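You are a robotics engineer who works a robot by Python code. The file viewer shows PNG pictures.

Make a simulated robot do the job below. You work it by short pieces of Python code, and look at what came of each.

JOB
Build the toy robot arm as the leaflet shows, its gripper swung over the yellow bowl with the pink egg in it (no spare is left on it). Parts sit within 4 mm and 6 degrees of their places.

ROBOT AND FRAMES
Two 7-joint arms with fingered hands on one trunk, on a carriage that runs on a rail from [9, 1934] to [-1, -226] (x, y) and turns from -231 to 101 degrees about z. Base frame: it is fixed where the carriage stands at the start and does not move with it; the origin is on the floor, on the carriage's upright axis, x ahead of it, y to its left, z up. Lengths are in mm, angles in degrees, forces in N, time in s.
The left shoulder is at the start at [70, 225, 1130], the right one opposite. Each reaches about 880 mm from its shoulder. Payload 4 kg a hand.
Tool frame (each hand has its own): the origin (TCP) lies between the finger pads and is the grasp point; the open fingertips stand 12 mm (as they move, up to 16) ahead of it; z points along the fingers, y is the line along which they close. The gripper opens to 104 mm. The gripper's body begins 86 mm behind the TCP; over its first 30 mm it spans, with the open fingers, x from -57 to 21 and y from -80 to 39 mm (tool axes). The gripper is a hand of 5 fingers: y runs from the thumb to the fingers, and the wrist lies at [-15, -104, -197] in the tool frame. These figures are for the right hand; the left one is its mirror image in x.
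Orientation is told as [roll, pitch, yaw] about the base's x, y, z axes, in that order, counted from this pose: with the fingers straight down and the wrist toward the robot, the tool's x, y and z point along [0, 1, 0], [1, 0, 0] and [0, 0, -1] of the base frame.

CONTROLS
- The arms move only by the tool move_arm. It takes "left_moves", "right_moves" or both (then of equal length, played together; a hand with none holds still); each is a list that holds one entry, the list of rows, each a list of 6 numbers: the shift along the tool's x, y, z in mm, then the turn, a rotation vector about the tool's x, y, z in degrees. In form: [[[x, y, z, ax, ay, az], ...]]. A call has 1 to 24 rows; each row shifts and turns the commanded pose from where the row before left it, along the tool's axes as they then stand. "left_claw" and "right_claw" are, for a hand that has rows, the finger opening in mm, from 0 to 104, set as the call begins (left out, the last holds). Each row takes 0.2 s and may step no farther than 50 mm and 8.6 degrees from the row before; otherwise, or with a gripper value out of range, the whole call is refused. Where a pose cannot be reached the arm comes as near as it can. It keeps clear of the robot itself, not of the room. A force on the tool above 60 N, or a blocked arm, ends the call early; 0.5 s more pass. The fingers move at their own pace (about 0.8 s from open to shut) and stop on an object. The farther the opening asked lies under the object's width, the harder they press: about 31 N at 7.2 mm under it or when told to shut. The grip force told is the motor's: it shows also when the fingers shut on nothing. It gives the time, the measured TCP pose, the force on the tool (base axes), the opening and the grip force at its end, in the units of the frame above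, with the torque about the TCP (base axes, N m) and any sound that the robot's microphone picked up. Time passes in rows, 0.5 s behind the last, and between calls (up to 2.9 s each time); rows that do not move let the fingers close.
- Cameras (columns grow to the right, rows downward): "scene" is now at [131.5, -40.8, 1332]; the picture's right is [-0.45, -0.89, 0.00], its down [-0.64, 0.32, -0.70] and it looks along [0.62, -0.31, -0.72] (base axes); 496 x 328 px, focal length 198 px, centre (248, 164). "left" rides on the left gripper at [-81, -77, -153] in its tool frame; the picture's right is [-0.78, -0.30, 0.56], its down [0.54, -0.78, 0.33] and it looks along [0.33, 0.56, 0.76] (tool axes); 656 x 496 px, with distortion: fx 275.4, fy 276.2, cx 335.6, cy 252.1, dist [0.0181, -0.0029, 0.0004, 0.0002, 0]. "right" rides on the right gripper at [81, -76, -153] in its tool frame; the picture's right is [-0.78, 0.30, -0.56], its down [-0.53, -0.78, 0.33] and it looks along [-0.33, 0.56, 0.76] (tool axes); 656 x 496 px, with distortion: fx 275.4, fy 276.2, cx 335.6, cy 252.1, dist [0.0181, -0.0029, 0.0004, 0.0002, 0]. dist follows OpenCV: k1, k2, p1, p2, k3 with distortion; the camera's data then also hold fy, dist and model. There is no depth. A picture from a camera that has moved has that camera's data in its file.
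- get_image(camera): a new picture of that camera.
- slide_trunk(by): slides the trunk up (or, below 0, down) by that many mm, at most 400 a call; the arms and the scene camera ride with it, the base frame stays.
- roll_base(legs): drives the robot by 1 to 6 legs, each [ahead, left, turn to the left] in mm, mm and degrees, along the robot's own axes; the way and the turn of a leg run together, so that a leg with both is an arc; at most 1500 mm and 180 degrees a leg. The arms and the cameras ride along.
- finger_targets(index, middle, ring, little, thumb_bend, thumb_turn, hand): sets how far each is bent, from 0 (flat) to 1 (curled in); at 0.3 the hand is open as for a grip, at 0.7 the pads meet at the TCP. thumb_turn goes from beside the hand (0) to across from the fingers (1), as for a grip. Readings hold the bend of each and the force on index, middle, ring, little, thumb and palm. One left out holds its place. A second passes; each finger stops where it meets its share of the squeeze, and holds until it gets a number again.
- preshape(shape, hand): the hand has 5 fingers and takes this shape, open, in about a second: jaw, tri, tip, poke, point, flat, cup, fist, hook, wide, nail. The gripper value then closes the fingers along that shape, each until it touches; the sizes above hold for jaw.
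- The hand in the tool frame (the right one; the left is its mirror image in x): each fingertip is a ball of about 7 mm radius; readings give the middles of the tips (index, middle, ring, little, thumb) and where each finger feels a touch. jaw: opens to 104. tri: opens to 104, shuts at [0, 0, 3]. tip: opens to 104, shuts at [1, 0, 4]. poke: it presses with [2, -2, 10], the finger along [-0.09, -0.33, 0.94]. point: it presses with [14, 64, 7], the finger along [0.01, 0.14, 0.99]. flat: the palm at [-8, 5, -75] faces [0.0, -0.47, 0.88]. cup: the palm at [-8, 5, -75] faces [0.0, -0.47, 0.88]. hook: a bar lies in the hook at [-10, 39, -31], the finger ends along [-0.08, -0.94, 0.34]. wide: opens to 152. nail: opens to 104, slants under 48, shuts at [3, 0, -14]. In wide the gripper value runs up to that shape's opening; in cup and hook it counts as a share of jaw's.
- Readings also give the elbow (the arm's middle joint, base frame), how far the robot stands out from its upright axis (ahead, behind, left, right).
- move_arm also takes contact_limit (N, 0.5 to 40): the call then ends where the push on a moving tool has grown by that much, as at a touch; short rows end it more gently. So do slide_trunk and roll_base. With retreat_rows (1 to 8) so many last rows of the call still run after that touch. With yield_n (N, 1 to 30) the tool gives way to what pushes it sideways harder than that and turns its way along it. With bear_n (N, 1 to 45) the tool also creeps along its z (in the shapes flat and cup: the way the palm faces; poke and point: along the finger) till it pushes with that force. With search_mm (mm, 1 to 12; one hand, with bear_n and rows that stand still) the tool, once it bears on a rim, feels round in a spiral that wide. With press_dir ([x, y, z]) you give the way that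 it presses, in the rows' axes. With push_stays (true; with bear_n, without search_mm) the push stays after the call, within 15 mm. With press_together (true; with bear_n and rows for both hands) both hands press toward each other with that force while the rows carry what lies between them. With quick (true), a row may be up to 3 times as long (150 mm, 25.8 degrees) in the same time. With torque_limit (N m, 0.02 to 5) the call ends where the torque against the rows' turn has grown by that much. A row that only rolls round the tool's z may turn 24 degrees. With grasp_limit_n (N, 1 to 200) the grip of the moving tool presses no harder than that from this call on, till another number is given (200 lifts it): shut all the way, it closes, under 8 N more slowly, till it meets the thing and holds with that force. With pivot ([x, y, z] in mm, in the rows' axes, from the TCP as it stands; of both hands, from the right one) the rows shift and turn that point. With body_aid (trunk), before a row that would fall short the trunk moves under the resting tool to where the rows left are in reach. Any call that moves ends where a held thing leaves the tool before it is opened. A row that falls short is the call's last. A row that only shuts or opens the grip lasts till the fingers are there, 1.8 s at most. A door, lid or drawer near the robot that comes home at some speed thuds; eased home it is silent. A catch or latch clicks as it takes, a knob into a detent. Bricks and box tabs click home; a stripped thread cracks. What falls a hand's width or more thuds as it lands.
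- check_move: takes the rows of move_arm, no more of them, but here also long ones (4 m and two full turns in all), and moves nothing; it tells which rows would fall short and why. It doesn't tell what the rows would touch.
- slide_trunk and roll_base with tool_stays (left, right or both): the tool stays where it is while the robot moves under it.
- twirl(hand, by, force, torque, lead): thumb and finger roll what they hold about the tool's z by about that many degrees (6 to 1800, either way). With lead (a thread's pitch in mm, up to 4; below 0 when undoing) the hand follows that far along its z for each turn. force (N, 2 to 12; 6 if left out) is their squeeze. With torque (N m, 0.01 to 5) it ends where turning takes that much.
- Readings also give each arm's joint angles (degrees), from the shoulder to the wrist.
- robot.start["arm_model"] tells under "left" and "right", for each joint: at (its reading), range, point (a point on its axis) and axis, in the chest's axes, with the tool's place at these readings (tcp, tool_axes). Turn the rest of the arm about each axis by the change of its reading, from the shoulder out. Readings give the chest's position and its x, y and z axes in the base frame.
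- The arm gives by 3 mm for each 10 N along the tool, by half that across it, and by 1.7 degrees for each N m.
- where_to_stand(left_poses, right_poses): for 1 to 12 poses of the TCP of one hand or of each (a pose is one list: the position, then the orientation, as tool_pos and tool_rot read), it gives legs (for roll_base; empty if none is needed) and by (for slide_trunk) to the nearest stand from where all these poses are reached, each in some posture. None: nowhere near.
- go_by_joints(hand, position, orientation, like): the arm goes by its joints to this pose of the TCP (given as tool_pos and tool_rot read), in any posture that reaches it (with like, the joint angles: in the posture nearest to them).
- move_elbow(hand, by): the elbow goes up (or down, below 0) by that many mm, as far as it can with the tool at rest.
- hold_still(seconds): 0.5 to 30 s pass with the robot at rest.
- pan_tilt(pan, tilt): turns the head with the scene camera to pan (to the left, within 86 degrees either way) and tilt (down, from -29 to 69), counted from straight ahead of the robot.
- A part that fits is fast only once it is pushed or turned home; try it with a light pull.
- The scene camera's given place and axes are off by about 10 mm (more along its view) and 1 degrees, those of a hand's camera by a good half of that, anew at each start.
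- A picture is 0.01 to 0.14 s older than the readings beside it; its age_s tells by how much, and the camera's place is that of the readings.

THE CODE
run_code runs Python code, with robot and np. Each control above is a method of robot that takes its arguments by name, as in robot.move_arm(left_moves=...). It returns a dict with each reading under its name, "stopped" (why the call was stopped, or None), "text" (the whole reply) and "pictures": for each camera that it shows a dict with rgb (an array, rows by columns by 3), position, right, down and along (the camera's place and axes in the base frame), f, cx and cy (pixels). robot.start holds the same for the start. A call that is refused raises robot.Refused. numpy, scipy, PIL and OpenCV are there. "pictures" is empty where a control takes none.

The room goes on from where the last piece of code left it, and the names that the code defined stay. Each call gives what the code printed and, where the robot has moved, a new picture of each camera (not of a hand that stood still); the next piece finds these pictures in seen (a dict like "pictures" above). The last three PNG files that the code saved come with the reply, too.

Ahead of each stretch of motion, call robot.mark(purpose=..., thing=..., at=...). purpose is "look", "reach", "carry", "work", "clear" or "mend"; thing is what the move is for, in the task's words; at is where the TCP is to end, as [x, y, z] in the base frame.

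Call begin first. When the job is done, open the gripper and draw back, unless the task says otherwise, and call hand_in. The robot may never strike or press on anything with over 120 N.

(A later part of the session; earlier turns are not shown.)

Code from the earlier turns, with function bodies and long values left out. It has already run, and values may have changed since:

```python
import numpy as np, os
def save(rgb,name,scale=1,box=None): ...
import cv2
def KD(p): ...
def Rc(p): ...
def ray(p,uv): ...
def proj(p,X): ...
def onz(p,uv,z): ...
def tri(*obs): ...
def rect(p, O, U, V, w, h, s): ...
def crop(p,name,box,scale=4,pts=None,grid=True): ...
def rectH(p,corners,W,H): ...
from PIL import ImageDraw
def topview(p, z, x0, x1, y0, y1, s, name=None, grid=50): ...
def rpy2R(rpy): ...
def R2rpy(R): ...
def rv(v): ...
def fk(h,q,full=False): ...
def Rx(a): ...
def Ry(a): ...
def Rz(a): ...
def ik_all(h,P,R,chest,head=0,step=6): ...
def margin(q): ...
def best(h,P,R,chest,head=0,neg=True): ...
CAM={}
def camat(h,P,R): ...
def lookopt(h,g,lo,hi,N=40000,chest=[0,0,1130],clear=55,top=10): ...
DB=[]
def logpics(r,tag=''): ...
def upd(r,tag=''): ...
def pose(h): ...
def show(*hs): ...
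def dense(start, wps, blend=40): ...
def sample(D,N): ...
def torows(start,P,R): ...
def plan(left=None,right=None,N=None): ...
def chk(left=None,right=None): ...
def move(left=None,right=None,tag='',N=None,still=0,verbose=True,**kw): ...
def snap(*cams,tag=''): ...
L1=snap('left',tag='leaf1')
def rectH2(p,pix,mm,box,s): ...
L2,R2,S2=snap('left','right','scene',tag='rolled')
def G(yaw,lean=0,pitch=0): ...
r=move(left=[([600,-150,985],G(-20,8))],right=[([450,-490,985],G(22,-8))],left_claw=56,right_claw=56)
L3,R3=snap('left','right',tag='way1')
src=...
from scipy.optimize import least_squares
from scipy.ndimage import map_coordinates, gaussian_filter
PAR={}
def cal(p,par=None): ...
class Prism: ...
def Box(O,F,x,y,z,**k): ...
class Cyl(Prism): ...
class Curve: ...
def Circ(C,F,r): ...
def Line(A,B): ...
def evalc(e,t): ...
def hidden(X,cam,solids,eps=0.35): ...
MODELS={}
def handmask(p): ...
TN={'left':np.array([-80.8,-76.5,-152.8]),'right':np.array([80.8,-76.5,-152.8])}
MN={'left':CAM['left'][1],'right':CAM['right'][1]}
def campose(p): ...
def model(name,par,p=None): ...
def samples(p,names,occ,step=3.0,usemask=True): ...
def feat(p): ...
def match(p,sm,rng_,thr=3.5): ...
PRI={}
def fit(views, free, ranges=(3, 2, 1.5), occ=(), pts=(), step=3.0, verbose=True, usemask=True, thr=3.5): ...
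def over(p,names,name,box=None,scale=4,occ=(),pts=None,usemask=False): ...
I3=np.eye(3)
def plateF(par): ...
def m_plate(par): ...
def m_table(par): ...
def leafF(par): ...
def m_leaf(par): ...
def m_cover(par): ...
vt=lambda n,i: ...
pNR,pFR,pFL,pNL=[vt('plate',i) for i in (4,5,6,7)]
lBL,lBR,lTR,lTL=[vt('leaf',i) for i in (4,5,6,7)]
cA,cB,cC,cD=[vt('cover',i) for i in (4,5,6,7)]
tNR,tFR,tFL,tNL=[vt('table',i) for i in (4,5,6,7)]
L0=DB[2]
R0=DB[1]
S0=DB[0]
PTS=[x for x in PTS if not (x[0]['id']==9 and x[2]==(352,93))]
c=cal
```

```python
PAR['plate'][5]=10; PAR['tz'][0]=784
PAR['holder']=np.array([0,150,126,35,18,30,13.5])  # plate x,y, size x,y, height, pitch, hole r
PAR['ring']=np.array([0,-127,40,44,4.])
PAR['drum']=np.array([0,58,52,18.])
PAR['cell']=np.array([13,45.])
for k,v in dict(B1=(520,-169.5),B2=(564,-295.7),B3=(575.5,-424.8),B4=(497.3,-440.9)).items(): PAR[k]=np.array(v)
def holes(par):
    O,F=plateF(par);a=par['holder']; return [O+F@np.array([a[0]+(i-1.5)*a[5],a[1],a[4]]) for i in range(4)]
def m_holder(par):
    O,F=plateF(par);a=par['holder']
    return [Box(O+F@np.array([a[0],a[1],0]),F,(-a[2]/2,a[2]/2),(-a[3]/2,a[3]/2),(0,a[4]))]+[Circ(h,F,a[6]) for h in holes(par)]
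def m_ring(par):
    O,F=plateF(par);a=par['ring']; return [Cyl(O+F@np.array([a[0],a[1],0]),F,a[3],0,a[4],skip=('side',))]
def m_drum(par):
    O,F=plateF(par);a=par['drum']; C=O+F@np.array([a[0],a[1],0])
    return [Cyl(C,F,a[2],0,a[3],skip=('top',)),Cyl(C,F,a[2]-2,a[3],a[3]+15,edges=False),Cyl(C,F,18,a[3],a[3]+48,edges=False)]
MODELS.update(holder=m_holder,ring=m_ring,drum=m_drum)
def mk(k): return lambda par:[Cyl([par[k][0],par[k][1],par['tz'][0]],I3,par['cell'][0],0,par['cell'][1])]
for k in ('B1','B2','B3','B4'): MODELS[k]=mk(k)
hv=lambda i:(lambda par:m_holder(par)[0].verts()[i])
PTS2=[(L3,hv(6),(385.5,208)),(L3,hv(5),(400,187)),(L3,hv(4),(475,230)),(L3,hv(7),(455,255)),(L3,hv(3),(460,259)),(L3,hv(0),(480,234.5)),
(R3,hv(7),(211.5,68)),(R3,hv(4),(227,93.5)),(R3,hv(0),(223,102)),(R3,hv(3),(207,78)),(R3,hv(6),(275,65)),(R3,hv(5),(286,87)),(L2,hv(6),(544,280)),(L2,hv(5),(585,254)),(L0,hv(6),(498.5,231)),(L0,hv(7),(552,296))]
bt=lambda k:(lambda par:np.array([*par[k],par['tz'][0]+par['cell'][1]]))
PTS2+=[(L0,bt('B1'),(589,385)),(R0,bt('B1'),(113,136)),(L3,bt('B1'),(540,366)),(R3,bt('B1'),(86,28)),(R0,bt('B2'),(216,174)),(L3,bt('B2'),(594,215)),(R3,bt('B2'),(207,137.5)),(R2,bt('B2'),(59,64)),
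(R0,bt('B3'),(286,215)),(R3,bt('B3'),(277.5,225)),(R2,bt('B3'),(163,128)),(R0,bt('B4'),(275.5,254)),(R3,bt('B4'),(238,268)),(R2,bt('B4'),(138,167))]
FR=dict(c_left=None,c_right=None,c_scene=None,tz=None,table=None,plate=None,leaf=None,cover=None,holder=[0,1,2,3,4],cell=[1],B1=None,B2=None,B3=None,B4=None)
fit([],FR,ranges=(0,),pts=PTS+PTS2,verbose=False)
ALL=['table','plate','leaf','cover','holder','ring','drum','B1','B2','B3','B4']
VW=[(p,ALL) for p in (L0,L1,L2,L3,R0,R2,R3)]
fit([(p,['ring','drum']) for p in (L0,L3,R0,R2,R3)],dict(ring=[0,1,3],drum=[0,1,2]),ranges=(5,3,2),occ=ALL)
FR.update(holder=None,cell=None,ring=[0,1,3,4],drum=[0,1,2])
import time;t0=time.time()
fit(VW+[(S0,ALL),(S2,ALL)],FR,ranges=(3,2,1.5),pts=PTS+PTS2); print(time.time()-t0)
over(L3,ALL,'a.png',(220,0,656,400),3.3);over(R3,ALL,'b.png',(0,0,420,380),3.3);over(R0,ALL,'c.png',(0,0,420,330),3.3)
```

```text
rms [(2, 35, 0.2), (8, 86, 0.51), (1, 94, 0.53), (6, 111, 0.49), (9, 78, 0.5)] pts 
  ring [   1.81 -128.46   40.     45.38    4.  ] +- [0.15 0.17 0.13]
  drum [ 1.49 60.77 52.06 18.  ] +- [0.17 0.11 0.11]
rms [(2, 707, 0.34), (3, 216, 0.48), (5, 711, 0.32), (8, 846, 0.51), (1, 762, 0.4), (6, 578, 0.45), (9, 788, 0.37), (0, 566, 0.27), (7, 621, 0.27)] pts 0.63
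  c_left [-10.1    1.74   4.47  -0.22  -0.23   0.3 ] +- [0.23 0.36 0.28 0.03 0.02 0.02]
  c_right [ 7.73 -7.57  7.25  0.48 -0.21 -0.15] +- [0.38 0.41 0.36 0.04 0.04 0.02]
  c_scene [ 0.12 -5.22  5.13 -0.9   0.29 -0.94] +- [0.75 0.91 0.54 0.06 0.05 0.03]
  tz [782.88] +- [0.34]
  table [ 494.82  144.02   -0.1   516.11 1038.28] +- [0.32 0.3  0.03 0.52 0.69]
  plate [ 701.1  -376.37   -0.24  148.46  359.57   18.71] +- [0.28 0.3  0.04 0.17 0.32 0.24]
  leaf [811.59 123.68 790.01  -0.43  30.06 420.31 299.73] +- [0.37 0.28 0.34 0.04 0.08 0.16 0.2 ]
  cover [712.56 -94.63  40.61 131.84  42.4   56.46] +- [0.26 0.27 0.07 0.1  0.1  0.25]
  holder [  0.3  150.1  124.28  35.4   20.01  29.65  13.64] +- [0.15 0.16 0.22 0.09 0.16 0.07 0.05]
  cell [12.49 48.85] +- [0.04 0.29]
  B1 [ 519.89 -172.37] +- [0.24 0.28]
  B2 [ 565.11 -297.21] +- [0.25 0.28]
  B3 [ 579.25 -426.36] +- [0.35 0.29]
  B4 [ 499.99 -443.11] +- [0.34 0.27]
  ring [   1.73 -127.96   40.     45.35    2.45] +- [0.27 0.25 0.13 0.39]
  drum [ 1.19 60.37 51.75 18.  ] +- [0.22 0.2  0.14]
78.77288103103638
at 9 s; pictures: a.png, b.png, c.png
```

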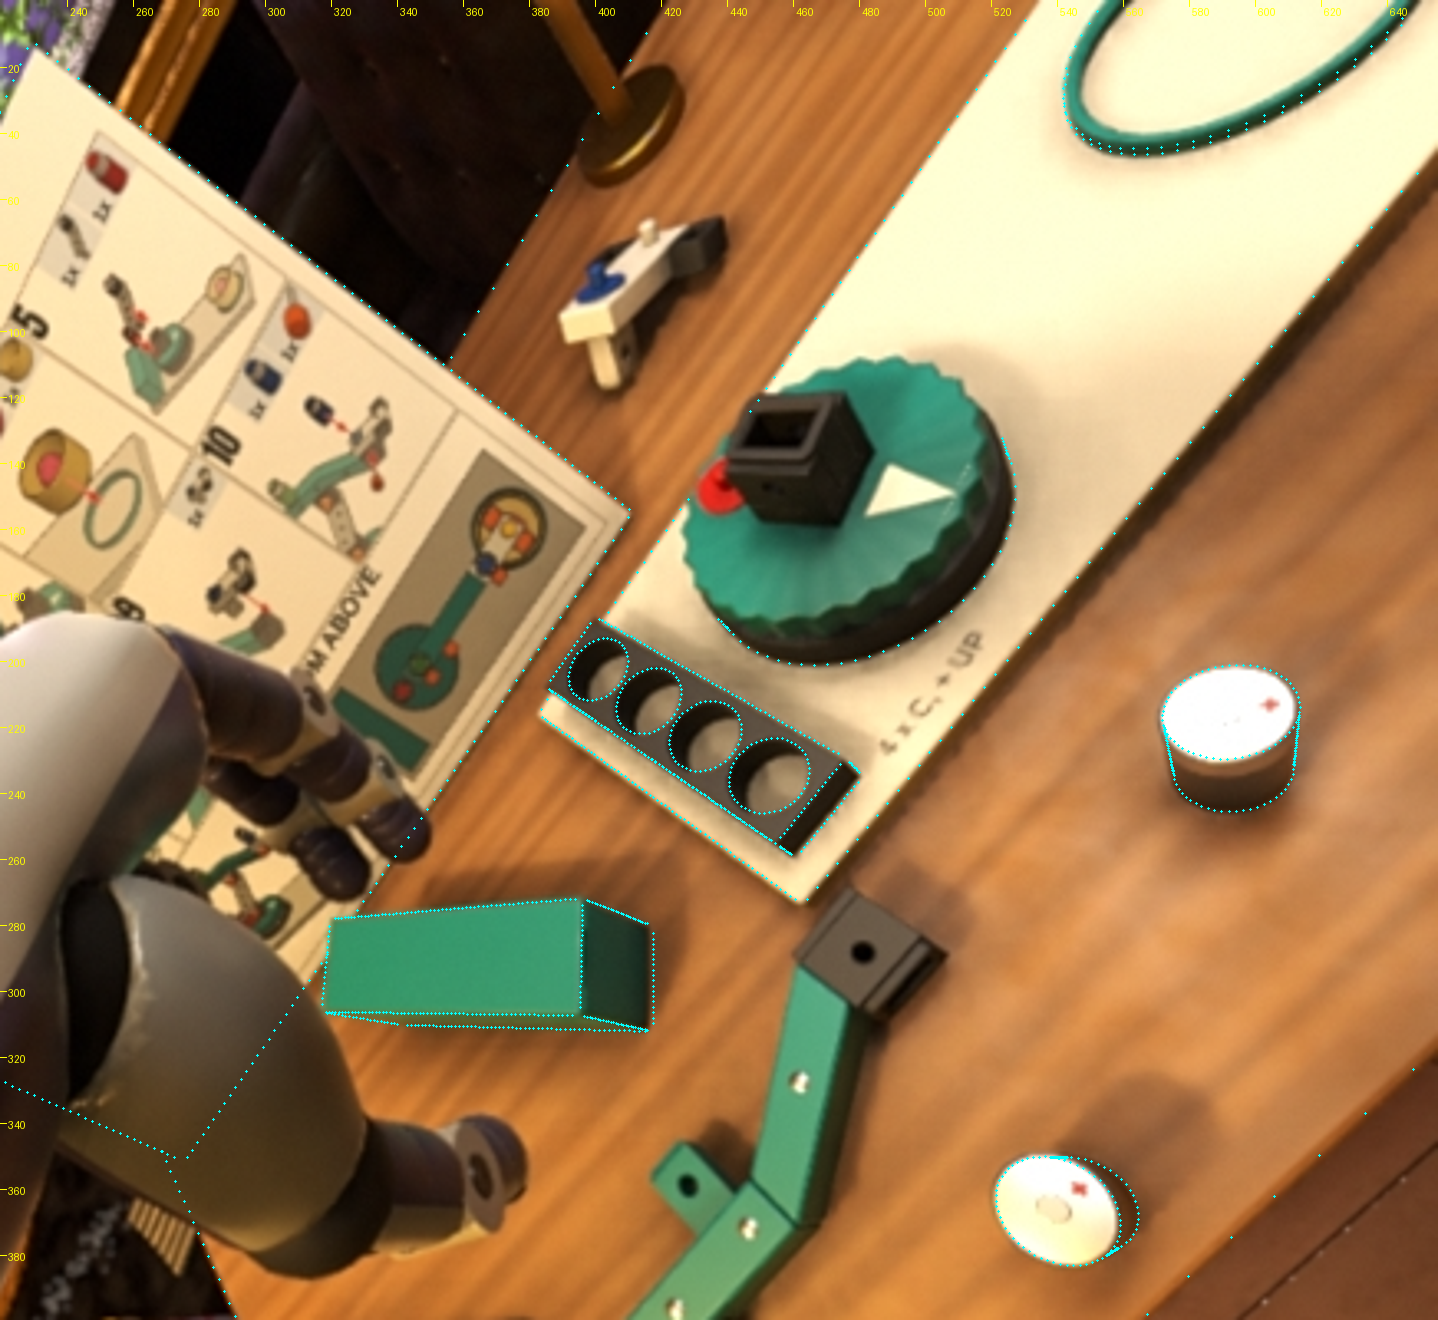

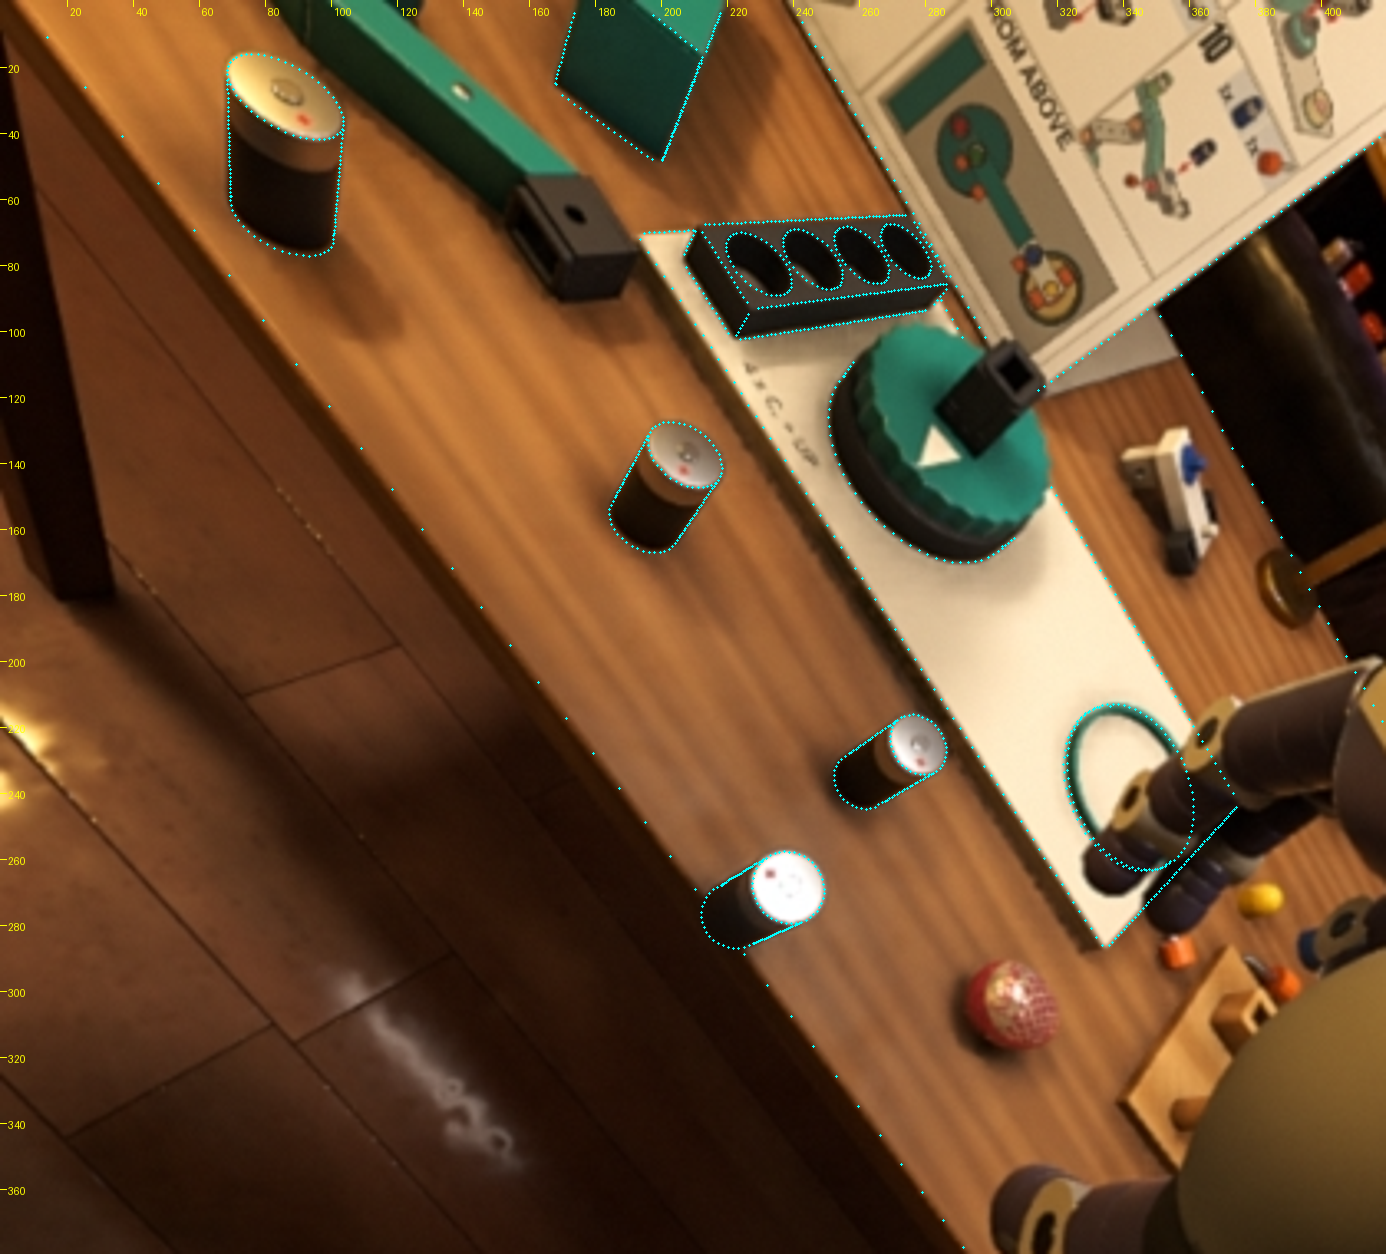

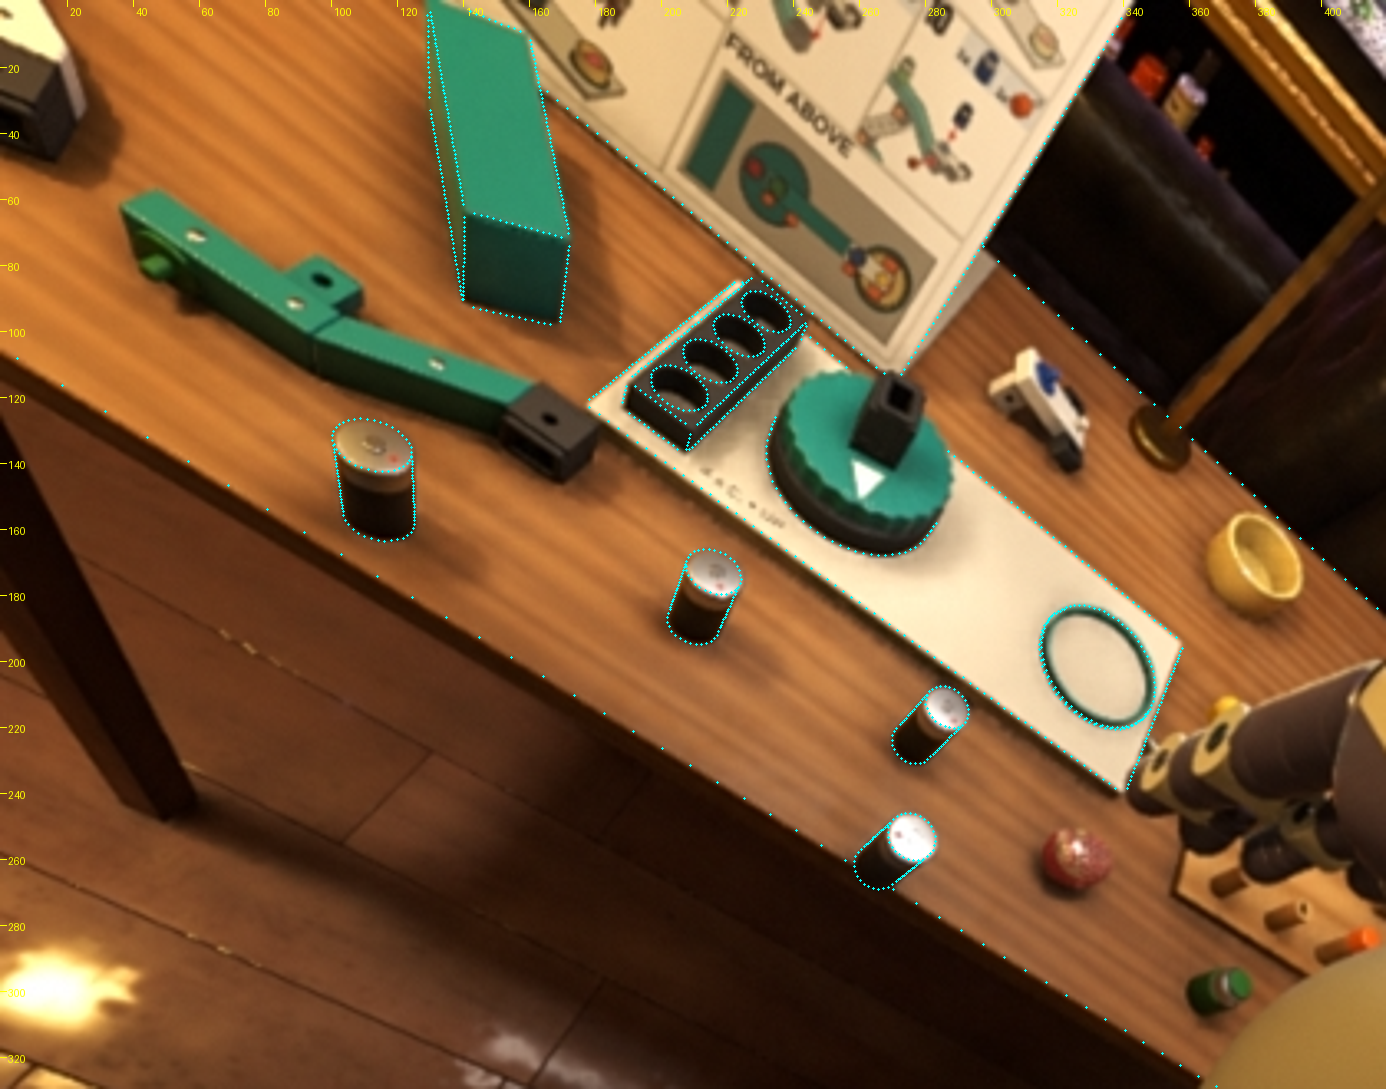

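```python
def tipover(p,name,box,scale=6):
    P,R=campose(p); im=crop(p,name,box,scale); d=ImageDraw.Draw(im)
    for q,col in ((cal(p),(0,255,255)),(p,(255,0,0))):
        for tp in p['tips'][[0,1,4]]:
            X=P+R@tp; u,v=proj(q,X)[0]; rr=7*q['f']/((X-q['position'])@q['along'])*scale
            x=(u+0.5-box[0])*scale;y=(v+0.5-box[1])*scale; d.ellipse([x-rr,y-rr,x+rr,y+rr],outline=col)
    im.save(name)
tipover(L3,'a.png',(260,180,420,400),5); tipover(R3,'b.png',(270,190,430,410),5)
```

```text
at 9 s; pictures: a.png, b.png
```

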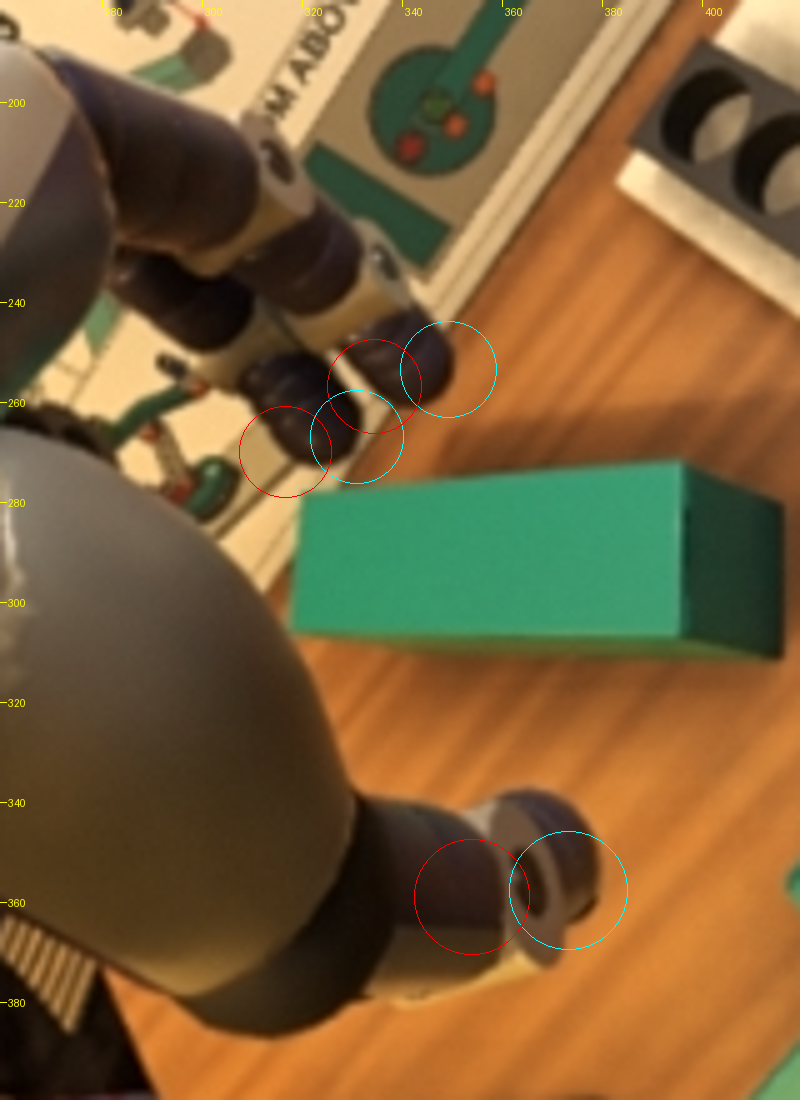

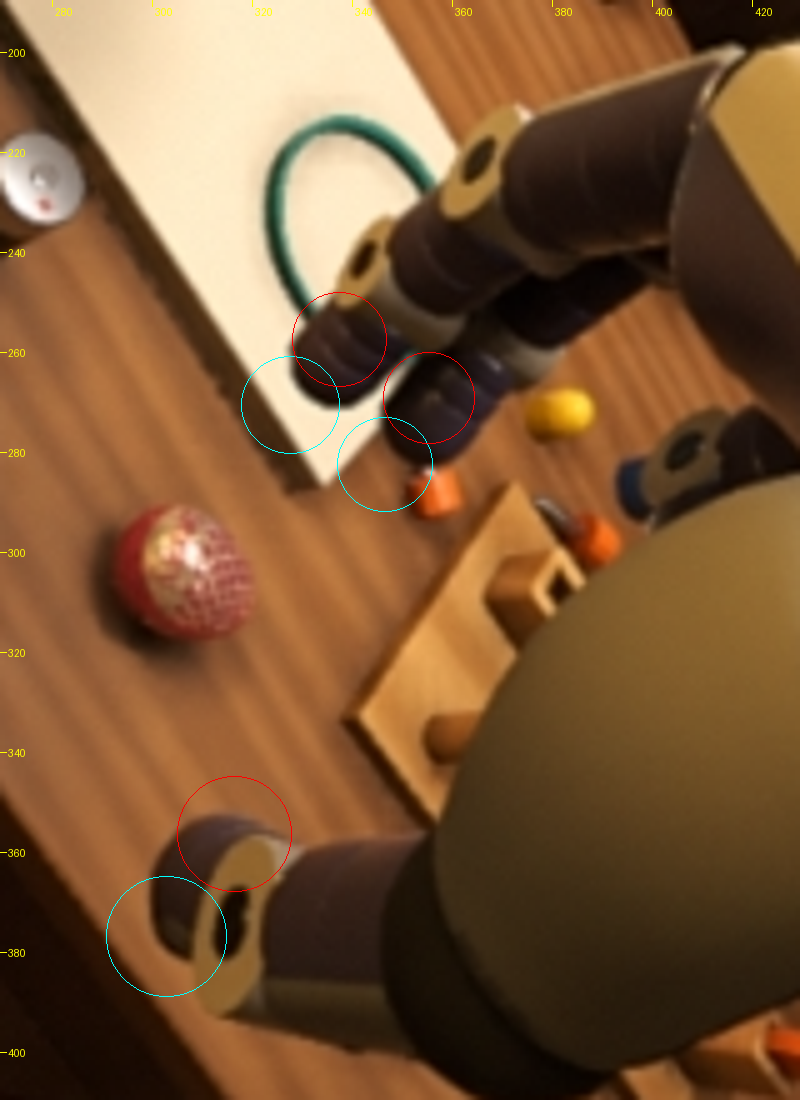

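```python
src2 = r'''
class Rec(dict):
    def __init__(s,d): dict.__init__(s,d); s.used=set()
    def __getitem__(s,k): s.used.add(k); return dict.__getitem__(s,k)
    def get(s,k,d=None): s.used.add(k); return dict.get(s,k,d)
def fit(views,free,ranges=(3,2,1.5),occ=(),pts=(),step=3.0,verbose=True,usemask=True,thr=3.5,extra=None):
    keys=[(k,i) for k,v in free.items() for i in (range(len(PAR[k])) if v is None else v)]
    def setp(x):
        par={k:v.copy() for k,v in PAR.items()}
        for (k,i),v in zip(keys,x): par[k][i]=v
        return par
    for rg in ranges:
        blocks=[];ids=[]
        if rg:
            for p,nm in views:
                mm=match(p,samples(p,nm,occ,step,usemask),rg,thr)
                for n in nm:
                    sub=[m for m in mm if m[0]==n]
                    if not sub: continue
                    def f(par,p=p,n=n,sub=sub,UV=np.concatenate([m[3] for m in sub]),NR=np.concatenate([m[4] for m in sub]),W=np.concatenate([m[5] for m in sub])):
                        q=cal(p,par); E=[e for o in model(n,par,p) for e in o.curves(q['position'])]
                        return ((proj(q,np.concatenate([evalc(E[m[1]],m[2]) for m in sub]))-UV)*NR).sum(1)*W
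                    blocks.append(f);ids.append(p['id'])
        for pt in pts:
            w=pt[3] if len(pt)>3 else (1.5 if not rg else 0.5)
            rep=int(np.ceil(w*w))
            blocks.append(lambda par,pt=pt,w=w,rep=rep:np.tile((proj(cal(pt[0],par),pt[1](par))[0]-pt[2])*w/np.sqrt(rep),rep)); ids.append('pts')
        for k in free:
            if k in PRI: blocks.append(lambda par,k=k:(par[k]-PRI[k][0])/PRI[k][1]*0.5); ids.append('pri')
        if extra: blocks.append(extra); ids.append('extra')
        deps=[];lens=[]
        for b in blocks:
            rc=Rec(PAR); lens.append(len(b(rc))); deps.append(rc.used)
        off=np.r_[0,np.cumsum(lens)]
        res=lambda x:(lambda par:np.concatenate([b(par) for b in blocks]))(setp(x))
        def jac(x):
            r0=res(x); J=np.zeros((len(r0),len(x))); par=setp(x)
            for j,(k,i) in enumerate(keys):
                par[k][i]+=1e-3
                for b,d,a,e in zip(blocks,deps,off[:-1],off[1:]):
                    if k in d: J[a:e,j]=(b(par)-r0[a:e])/1e-3
                par[k][i]-=1e-3
            return r0,J
        x=np.array([PAR[k][i] for k,i in keys]); fs=max(0.3,(rg or 5)/5)
        for it in range(2 if rg else 8):
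            r0,J=jac(x); dx=np.zeros(len(x))
            for _ in range(15):
                r=r0+J@dx; w=1/(1+(r/fs/1.5)**2) if rg else 1/np.sqrt(1+(r/fs)**2)
                for idd,a,e in zip(ids,off[:-1],off[1:]):
                    if idd in('pri','extra'): w[a:e]=1
                A=(J*w[:,None]).T@J+1e-3*np.eye(len(x)); dx=-np.linalg.solve(A,(J*w[:,None]).T@r0)
            x=x+dx
        PAR.update(setp(x))
    if verbose:
        r=res(x); o={}
        for idd,a,e in zip(ids,off[:-1],off[1:]): o.setdefault(idd,[]).append(r[a:e])
        print('rms',[(k,len(np.concatenate(v)),round(float(np.sqrt(np.mean(np.concatenate(v)**2))),2)) for k,v in o.items() if k!='pri'])
        sd=np.sqrt(np.diag(np.linalg.inv(A)))*0.6
        for k in free: print(' ',k,PAR[k],'+-',np.array([s for (kk,i),s in zip(keys,sd) if kk==k]))
def tippt(p,i,uv,w=4):
    P,R=campose(p); X=P+R@p['tips'][i]; return (p,lambda par:X,np.array(uv),w)
'''
open('lib2.py','w').write(src2); exec(src2)
TIPS=[tippt(L3,0,(340.6,251.1)),tippt(L3,1,(322.3,263.2)),tippt(R3,0,(337.2,261.7)),tippt(R3,1,(355.3,273.4))]
PAR['c_left'][:]=0;PAR['c_right'][:]=0
FR0=dict(c_left=None,c_right=None,c_scene=None,tz=None,table=None,plate=None,leaf=None,cover=None,holder=[0,1,2,3,4],cell=[1],B1=None,B2=None,B3=None,B4=None)
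t0=time.time()
fit([],FR0,ranges=(0,),pts=PTS+PTS2+TIPS)
ALL2=[a for a in ALL if a!='table']
FR.pop('table',None)
fit([(p,ALL2) for p in (L0,L1,L2,L3,R0,R2,R3,S0,S2)],FR,ranges=(3,2,1.5,1.5),pts=TIPS); print(time.time()-t0)
print([np.round(proj(cal(x[0]),x[1](PAR))[0]-x[2],1) for x in TIPS])
```

```text
rms [('pts', 656, 0.75)]
  c_left [-2.1   5.35  2.    0.19 -0.7   0.37] +- [0.18 0.25 0.53 0.06 0.04 0.05]
  c_right [-2.25 -2.73  3.45  0.09  0.68  0.05] +- [0.29 0.34 0.83 0.08 0.07 0.05]
  c_scene [ 5.    5.76  6.51 -0.38  0.16 -0.74] +- [1.98 2.4  1.13 0.15 0.12 0.08]
  tz [772.03] +- [1.64]
  table [ 497.35  143.93   -0.34  530.86 1051.35] +- [0.86 0.98 0.08 2.51 2.31]
  plate [ 697.78 -380.27   -0.64  147.95  358.53   23.95] +- [0.65 0.3  0.08 0.46 0.52 1.6 ]
  leaf [810.33 119.   785.91  -0.48  29.29 419.11 298.15] +- [0.85 0.41 0.63 0.08 0.16 0.55 0.61]
  cover [709.77 -98.4   40.46 132.14  42.01  60.36] +- [0.57 0.21 0.12 0.21 0.24 1.6 ]
  holder [  0.42 150.91 125.31  35.    19.02  29.65  13.64] +- [0.35 0.29 0.38 0.24 0.46]
  cell [12.49 54.17] +- [1.64]
  B1 [ 515.44 -174.23] +- [0.51 0.32]
  B2 [ 559.48 -300.03] +- [0.51 0.28]
  B3 [ 572.86 -428.94] +- [0.74 0.37]
  B4 [ 492.95 -445.04] +- [0.63 0.35]
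rms [(2, 616, 0.35), (3, 148, 0.46), (5, 652, 0.37), (8, 830, 0.41), (1, 696, 0.41), (6, 387, 0.9), (9, 700, 0.39), (0, 398, 0.32), (7, 437, 0.31), ('pts', 128, 2.11)]
  c_left [-5.74  3.98  4.13  0.23 -0.4   0.65] +- [0.15 0.2  0.2  0.02 0.02 0.02]
  c_right [-1.19 -1.41  6.5   0.46  0.47  0.38] +- [0.13 0.16 0.33 0.04 0.02 0.02]
  c_scene [ 0.21  6.33  5.5  -0.41  0.49 -0.41] +- [0.87 1.39 0.67 0.1  0.06 0.04]
  tz [778.14] +- [0.28]
  plate [ 699.85 -378.71   -0.76  150.29  360.78   17.81] +- [0.23 0.17 0.03 0.14 0.25 0.23]
  leaf [816.81 122.35 785.08  -1.09  29.5  422.15 301.36] +- [0.36 0.18 0.27 0.04 0.07 0.15 0.19]
  cover [712.85 -96.59  40.14 130.72  42.92  55.95] +- [0.22 0.14 0.05 0.1  0.08 0.21]
  holder [  0.19 150.46 125.68  35.62  20.44  30.    13.77] +- [0.13 0.13 0.21 0.08 0.14 0.06 0.04]
  cell [12.7  46.86] +- [0.03 0.23]
  B1 [ 518.61 -172.58] +- [0.19 0.16]
  B2 [ 563.22 -298.5 ] +- [0.21 0.14]
  B3 [ 576.02 -428.42] +- [0.3  0.15]
  B4 [ 495.9  -444.58] +- [0.28 0.13]
  ring [   0.69 -128.87   40.     44.94    5.09] +- [0.2  0.19 0.11 0.28]
  drum [ 0.65 60.05 51.93 18.  ] +- [0.18 0.15 0.12]
13.382650136947632
[array([3.5, 1.3]), array([3.6, 2.9]), array([-0.3,  0. ]), array([0.1, 0.3])]
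at 9 s; pictures: none, as the robot has not moved
```

```python
def cal(p,par=None):
    par=PAR if par is None else par; c=par['c_'+p['cam']]; M=Rc(p); pos=np.array(p['position'])+M@c[:3]; M=M@rv(c[3:])
    e=par.get('i_%d'%p['id'])
    if e is not None: pos=pos+M@e[:3]; M=M@rv(e[3:])
    e=par.get('s_%d'%p.get('stance',1))
    if e is not None: Z=Rz(e[2]); pos=Z@pos+np.array([e[0],e[1],0]); M=Z@M
    q=dict(p); q.update(position=pos,right=M[:,0],down=M[:,1],along=M[:,2]); return q
for p in DB: p['stance']=0 if p['id']<=4 else 1
PAR['s_0']=np.zeros(3)
FR1=dict(FR0); FR1.pop('table'); FR1.pop('tz'); FR1['s_0']=None
PAR['tz'][0]=780
PT=[x for x in PTS if x[1] not in (tNR,tFR,tFL,tNL)]+PTS2
fit([],FR1,ranges=(0,),pts=PT+TIPS)
FR['s_0']=None
fit([(p,ALL2) for p in (L0,L1,L2,L3,R0,R2,R3,S0,S2)],FR,ranges=(2.5,2,1.5,1.5,1.5),pts=TIPS+PT)
print([np.round(proj(cal(x[0]),x[1](PAR))[0]-x[2],1) for x in TIPS])
over(R2,ALL,'a.png',(0,0,420,330),3.3);over(L2,ALL,'b.png',(270,0,656,496),2.8);over(L1,ALL,'c.png',(270,0,656,496),2.8)
```

```text
rms [('pts', 602, 0.75)]
  c_left [-2.77  5.41  2.12  0.2  -0.52  0.54] +- [0.23 0.29 0.54 0.07 0.06 0.06]
  c_right [-2.71 -3.65  1.69 -0.15  0.78 -0.05] +- [0.38 0.47 0.94 0.12 0.1  0.06]
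  c_scene [ 7.76  4.41  5.39 -0.56  0.12 -0.76] +- [3.17 5.05 2.37 0.34 0.21 0.14]
  plate [ 697.57 -380.59   -0.7   147.81  359.44   15.06] +- [0.69 0.34 0.09 0.47 0.59 0.66]
  leaf [811.52 119.66 785.25  -0.75  29.41 419.9  298.3 ] +- [0.91 0.47 0.69 0.1  0.17 0.66 0.67]
  cover [710.44 -97.85  40.17 132.89  42.16  51.25] +- [0.61 0.24 0.14 0.26 0.24 0.51]
  holder [  0.32 151.16 125.5   35.11  19.02  30.    13.77] +- [0.35 0.31 0.39 0.25 0.47]
  cell [12.7  45.36] +- [0.66]
  B1 [ 515.22 -173.51] +- [0.53 0.36]
  B2 [ 558.99 -299.9 ] +- [0.56 0.31]
  B3 [ 572.66 -429.01] +- [0.82 0.38]
  B4 [ 492.56 -445.01] +- [0.7  0.37]
  s_0 [ 1.45  2.   -0.09] +- [0.36 0.74 0.06]
rms [(2, 577, 0.36), (3, 160, 0.64), (5, 669, 0.39), (8, 832, 0.36), (1, 693, 0.4), (6, 416, 0.67), (9, 696, 0.42), (0, 398, 0.29), (7, 439, 0.31), ('pts', 286, 1.5)]
  c_left [-6.88  5.41  5.05  0.36 -0.2   0.59] +- [0.16 0.15 0.2  0.03 0.02 0.02]
  c_right [-2.06 -2.42  4.    0.21  0.66  0.25] +- [0.13 0.21 0.39 0.05 0.02 0.01]
  c_scene [-0.59  4.45  3.11 -0.61  0.61 -0.55] +- [0.89 1.4  0.7  0.1  0.07 0.04]
  tz [776.25] +- [0.27]
  plate [ 700.23 -378.82   -0.79  150.63  362.34   18.6 ] +- [0.24 0.15 0.03 0.14 0.25 0.22]
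  leaf [815.6  123.3  783.78  -0.75  29.04 423.18 300.58] +- [0.34 0.2  0.27 0.04 0.08 0.21 0.21]
  cover [713.91 -95.4   39.98 131.56  43.04  56.26] +- [0.23 0.13 0.05 0.12 0.08 0.2 ]
  holder [  0.38 151.02 126.18  35.91  19.9   30.14  13.83] +- [0.13 0.13 0.2  0.08 0.14 0.06 0.04]
  cell [12.77 47.48] +- [0.03 0.24]
  B1 [ 518.54 -171.54] +- [0.2  0.15]
  B2 [ 563.49 -297.94] +- [0.22 0.12]
  B3 [ 576.39 -428.56] +- [0.32 0.15]
  B4 [ 495.53 -444.78] +- [0.3  0.14]
  ring [   0.65 -129.39   40.     44.98    5.94] +- [0.19 0.2  0.11 0.25]
  drum [ 0.79 60.31 52.19 18.  ] +- [0.18 0.15 0.11]
  s_0 [ 0.86  2.04 -0.06] +- [0.13 0.25 0.02]
[array([ 4.1, -0.1]), array([4.1, 1.6]), array([-0.1,  0.1]), array([0. , 0.2])]
at 9 s; pictures: a.png, b.png, c.png
```

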